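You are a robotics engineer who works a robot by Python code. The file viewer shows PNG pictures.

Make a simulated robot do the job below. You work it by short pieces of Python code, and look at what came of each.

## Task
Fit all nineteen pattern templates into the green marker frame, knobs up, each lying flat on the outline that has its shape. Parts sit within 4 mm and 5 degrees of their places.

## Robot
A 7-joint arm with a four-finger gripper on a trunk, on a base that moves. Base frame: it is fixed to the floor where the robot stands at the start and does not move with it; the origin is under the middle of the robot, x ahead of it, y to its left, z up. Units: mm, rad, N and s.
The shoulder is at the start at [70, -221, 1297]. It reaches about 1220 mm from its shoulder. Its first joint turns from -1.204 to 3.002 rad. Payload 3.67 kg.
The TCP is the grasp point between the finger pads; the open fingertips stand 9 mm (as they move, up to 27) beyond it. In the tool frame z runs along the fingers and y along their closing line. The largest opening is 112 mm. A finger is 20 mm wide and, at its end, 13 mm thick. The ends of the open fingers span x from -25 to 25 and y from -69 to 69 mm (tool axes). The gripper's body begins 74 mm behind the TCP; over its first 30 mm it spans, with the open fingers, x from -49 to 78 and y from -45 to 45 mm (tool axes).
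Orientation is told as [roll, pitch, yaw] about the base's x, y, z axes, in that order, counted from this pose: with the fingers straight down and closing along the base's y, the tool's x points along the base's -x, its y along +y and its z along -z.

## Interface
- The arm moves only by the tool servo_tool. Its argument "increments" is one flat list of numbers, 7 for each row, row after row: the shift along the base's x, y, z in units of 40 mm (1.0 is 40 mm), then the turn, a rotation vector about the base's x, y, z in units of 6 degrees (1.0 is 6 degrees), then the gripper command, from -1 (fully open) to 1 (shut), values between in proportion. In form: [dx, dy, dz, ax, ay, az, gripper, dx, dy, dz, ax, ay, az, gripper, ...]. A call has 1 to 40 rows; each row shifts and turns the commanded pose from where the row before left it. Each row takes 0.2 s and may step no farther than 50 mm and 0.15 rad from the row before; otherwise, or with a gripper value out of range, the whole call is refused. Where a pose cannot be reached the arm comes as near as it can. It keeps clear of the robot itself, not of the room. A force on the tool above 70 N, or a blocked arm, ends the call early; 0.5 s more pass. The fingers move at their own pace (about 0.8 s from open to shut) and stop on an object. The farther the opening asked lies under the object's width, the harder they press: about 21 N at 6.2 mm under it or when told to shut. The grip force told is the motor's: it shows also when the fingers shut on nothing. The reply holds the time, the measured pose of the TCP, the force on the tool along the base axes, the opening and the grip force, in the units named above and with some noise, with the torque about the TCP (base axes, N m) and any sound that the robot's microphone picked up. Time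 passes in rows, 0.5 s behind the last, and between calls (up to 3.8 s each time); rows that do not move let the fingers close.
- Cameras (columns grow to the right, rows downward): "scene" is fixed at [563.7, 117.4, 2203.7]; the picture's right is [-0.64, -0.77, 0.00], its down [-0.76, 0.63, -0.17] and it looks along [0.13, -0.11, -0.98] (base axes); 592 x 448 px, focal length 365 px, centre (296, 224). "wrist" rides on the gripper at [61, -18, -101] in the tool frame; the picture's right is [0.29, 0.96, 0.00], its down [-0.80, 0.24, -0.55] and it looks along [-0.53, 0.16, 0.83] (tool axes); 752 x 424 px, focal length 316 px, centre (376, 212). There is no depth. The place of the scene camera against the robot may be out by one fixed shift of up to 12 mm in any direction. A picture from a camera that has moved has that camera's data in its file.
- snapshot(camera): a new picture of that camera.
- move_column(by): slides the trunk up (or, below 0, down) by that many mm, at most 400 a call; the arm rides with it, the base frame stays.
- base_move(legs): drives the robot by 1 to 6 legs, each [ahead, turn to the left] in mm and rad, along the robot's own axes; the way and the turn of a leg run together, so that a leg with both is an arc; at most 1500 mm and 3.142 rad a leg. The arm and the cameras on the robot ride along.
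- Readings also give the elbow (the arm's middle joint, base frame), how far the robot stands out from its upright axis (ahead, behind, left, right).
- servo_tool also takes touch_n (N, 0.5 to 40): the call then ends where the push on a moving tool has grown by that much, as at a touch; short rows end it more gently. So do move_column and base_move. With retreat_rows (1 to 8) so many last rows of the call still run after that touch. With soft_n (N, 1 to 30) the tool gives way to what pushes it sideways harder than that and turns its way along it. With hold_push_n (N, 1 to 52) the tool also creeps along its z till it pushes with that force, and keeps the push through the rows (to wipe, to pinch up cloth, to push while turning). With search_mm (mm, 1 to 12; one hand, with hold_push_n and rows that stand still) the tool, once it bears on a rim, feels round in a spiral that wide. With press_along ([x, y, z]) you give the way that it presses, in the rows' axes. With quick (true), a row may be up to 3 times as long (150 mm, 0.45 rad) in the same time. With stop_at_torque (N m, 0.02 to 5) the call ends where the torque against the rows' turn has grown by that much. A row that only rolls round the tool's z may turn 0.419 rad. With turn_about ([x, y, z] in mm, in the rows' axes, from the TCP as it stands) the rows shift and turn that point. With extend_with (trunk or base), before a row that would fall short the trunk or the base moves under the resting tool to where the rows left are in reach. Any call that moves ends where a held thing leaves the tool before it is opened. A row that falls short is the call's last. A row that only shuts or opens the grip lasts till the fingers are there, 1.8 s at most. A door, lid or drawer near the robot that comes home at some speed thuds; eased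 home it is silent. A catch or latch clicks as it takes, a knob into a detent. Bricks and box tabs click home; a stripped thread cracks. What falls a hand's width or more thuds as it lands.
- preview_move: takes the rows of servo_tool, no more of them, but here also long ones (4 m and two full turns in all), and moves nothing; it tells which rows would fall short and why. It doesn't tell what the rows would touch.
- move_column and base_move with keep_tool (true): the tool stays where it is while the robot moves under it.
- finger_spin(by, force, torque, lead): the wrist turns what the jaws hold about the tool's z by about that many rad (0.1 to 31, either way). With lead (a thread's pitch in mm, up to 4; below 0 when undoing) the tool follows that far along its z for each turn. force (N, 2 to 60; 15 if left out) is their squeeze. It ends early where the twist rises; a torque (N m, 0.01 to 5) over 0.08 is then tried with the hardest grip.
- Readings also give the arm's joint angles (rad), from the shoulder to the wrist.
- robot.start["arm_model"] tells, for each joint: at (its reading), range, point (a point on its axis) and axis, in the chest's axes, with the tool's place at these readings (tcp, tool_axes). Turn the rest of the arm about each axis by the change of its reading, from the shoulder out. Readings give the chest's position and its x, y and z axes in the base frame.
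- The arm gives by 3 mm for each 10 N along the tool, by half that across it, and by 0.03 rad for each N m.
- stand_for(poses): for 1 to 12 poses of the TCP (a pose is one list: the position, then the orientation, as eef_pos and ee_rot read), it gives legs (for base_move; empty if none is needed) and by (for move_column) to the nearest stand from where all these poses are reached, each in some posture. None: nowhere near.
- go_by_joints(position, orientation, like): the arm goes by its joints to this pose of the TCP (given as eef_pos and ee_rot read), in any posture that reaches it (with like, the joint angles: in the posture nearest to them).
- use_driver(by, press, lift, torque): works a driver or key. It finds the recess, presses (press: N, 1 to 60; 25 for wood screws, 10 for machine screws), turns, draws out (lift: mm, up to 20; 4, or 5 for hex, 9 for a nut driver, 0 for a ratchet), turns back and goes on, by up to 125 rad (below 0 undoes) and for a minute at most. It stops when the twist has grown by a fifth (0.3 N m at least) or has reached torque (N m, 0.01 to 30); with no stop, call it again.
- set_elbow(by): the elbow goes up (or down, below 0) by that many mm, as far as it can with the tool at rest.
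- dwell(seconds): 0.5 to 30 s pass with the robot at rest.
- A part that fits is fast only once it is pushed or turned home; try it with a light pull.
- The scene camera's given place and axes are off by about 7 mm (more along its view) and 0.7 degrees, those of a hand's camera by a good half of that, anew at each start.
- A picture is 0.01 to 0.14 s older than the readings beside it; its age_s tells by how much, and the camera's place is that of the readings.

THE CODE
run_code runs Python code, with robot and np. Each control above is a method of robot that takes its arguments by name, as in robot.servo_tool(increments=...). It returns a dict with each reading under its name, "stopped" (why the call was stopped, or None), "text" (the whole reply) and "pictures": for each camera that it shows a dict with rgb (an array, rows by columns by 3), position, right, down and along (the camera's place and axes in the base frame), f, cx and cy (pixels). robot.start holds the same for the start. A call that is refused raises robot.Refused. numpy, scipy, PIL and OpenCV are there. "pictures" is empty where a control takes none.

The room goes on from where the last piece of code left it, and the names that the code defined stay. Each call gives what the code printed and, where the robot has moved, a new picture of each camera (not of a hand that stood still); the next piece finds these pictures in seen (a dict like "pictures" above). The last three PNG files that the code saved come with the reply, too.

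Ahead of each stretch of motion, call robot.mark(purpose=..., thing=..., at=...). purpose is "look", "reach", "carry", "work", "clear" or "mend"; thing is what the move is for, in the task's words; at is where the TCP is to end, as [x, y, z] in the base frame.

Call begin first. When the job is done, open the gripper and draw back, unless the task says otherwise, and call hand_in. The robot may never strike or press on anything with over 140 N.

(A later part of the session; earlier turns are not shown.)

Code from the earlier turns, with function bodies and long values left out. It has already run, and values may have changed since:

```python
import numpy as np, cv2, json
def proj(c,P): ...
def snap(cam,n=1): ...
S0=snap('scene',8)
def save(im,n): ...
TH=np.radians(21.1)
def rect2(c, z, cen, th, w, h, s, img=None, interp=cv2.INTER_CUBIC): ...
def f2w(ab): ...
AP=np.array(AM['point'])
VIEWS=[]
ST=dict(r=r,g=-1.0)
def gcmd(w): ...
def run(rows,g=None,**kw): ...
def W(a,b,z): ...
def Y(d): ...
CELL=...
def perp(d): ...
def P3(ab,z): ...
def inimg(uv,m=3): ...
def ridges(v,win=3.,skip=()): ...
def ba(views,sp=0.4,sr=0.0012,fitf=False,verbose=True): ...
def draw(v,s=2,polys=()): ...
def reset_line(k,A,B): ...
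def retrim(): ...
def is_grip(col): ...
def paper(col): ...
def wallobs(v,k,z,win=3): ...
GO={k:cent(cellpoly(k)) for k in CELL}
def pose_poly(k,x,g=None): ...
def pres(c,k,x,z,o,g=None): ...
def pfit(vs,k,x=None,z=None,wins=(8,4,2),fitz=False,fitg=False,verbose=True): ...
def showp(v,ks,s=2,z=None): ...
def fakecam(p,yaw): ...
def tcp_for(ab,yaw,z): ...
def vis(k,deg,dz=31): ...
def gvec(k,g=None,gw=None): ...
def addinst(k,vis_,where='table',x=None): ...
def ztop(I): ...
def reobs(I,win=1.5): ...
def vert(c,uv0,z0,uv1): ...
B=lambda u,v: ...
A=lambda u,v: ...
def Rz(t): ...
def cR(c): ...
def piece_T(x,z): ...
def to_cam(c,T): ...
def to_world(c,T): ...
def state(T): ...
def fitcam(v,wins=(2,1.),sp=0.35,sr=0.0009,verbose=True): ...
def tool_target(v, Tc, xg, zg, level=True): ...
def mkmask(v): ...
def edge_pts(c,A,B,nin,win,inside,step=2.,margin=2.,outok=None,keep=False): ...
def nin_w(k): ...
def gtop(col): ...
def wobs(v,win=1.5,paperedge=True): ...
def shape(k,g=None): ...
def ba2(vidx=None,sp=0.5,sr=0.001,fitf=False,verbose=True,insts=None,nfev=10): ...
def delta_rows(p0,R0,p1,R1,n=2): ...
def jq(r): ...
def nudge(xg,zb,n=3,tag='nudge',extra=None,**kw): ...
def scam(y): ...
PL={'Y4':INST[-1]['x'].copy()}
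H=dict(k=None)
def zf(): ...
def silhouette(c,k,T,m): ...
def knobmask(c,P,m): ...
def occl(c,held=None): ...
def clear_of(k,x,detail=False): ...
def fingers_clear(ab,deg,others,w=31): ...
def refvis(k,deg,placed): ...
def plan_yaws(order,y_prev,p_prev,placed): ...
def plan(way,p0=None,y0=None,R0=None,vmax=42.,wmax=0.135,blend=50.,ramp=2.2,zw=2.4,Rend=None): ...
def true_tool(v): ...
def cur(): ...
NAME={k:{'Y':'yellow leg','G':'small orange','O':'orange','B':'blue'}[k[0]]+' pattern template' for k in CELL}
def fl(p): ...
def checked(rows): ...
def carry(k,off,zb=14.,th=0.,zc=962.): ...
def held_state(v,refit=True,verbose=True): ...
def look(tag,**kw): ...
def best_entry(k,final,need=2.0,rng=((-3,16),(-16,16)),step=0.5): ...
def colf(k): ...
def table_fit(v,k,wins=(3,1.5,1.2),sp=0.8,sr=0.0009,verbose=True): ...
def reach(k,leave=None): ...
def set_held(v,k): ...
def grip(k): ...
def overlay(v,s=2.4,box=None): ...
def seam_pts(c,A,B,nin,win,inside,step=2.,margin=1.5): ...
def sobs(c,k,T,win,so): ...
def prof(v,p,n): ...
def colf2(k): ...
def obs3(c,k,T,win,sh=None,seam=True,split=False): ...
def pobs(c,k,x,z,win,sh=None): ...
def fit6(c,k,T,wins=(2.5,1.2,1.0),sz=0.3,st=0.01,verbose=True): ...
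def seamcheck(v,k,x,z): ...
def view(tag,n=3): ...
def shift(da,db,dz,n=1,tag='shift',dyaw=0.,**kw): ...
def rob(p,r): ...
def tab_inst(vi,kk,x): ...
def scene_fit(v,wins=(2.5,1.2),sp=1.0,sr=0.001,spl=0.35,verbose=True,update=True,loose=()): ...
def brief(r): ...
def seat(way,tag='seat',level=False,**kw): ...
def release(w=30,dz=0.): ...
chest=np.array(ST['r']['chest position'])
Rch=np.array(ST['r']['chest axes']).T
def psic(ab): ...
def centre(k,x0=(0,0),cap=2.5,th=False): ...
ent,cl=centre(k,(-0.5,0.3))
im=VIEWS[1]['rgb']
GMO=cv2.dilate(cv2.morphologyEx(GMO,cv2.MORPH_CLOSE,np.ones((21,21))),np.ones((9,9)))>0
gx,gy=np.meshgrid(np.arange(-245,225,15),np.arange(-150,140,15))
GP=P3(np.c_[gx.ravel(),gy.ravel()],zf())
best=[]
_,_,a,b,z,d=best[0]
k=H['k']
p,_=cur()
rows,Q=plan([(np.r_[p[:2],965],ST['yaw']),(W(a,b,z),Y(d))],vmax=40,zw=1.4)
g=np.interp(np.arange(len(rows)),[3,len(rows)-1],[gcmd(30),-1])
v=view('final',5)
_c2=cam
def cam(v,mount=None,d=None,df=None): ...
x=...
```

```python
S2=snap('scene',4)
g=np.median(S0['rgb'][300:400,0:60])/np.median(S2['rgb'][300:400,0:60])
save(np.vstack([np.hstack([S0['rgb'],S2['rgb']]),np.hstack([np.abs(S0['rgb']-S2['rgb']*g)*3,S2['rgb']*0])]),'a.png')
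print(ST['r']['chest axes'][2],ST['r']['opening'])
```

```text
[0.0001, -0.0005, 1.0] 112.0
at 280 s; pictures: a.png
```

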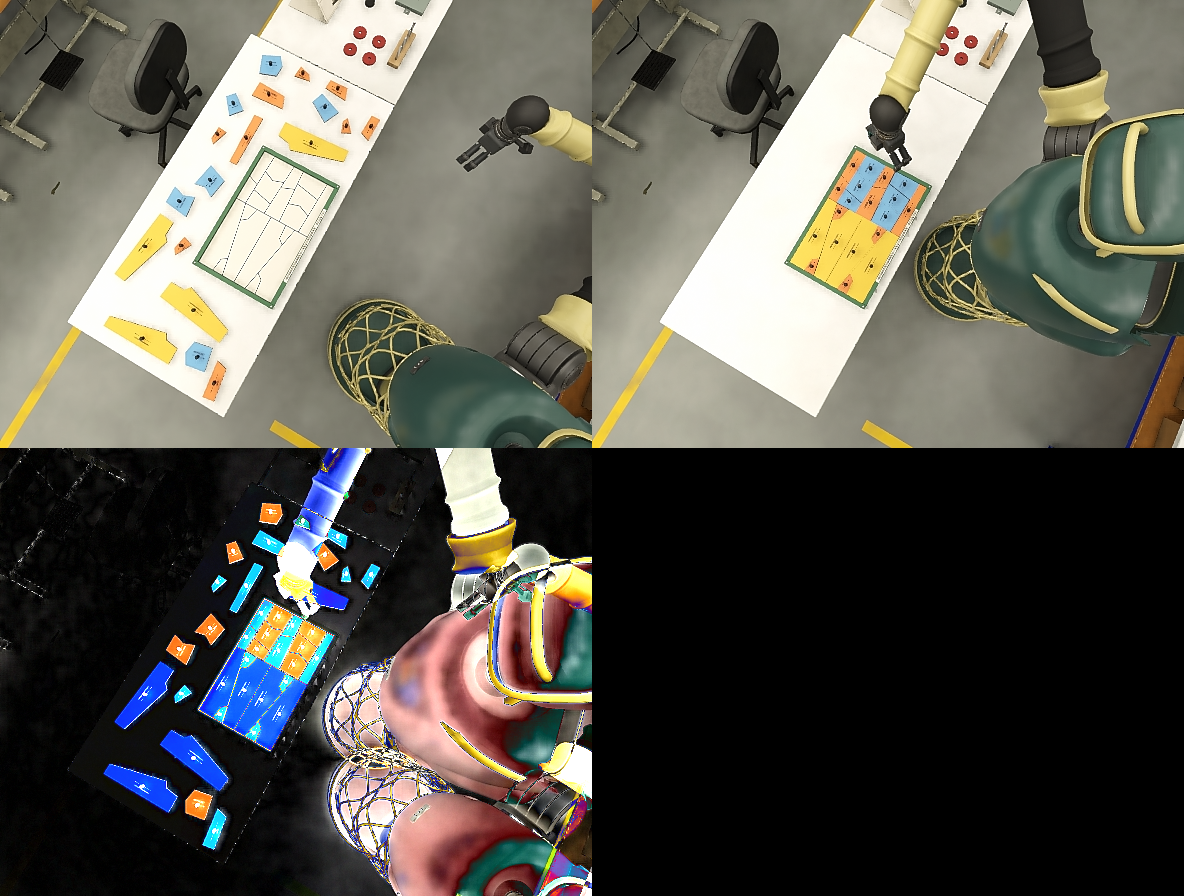

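Request:
hand_in()

```text
Handed in.
```

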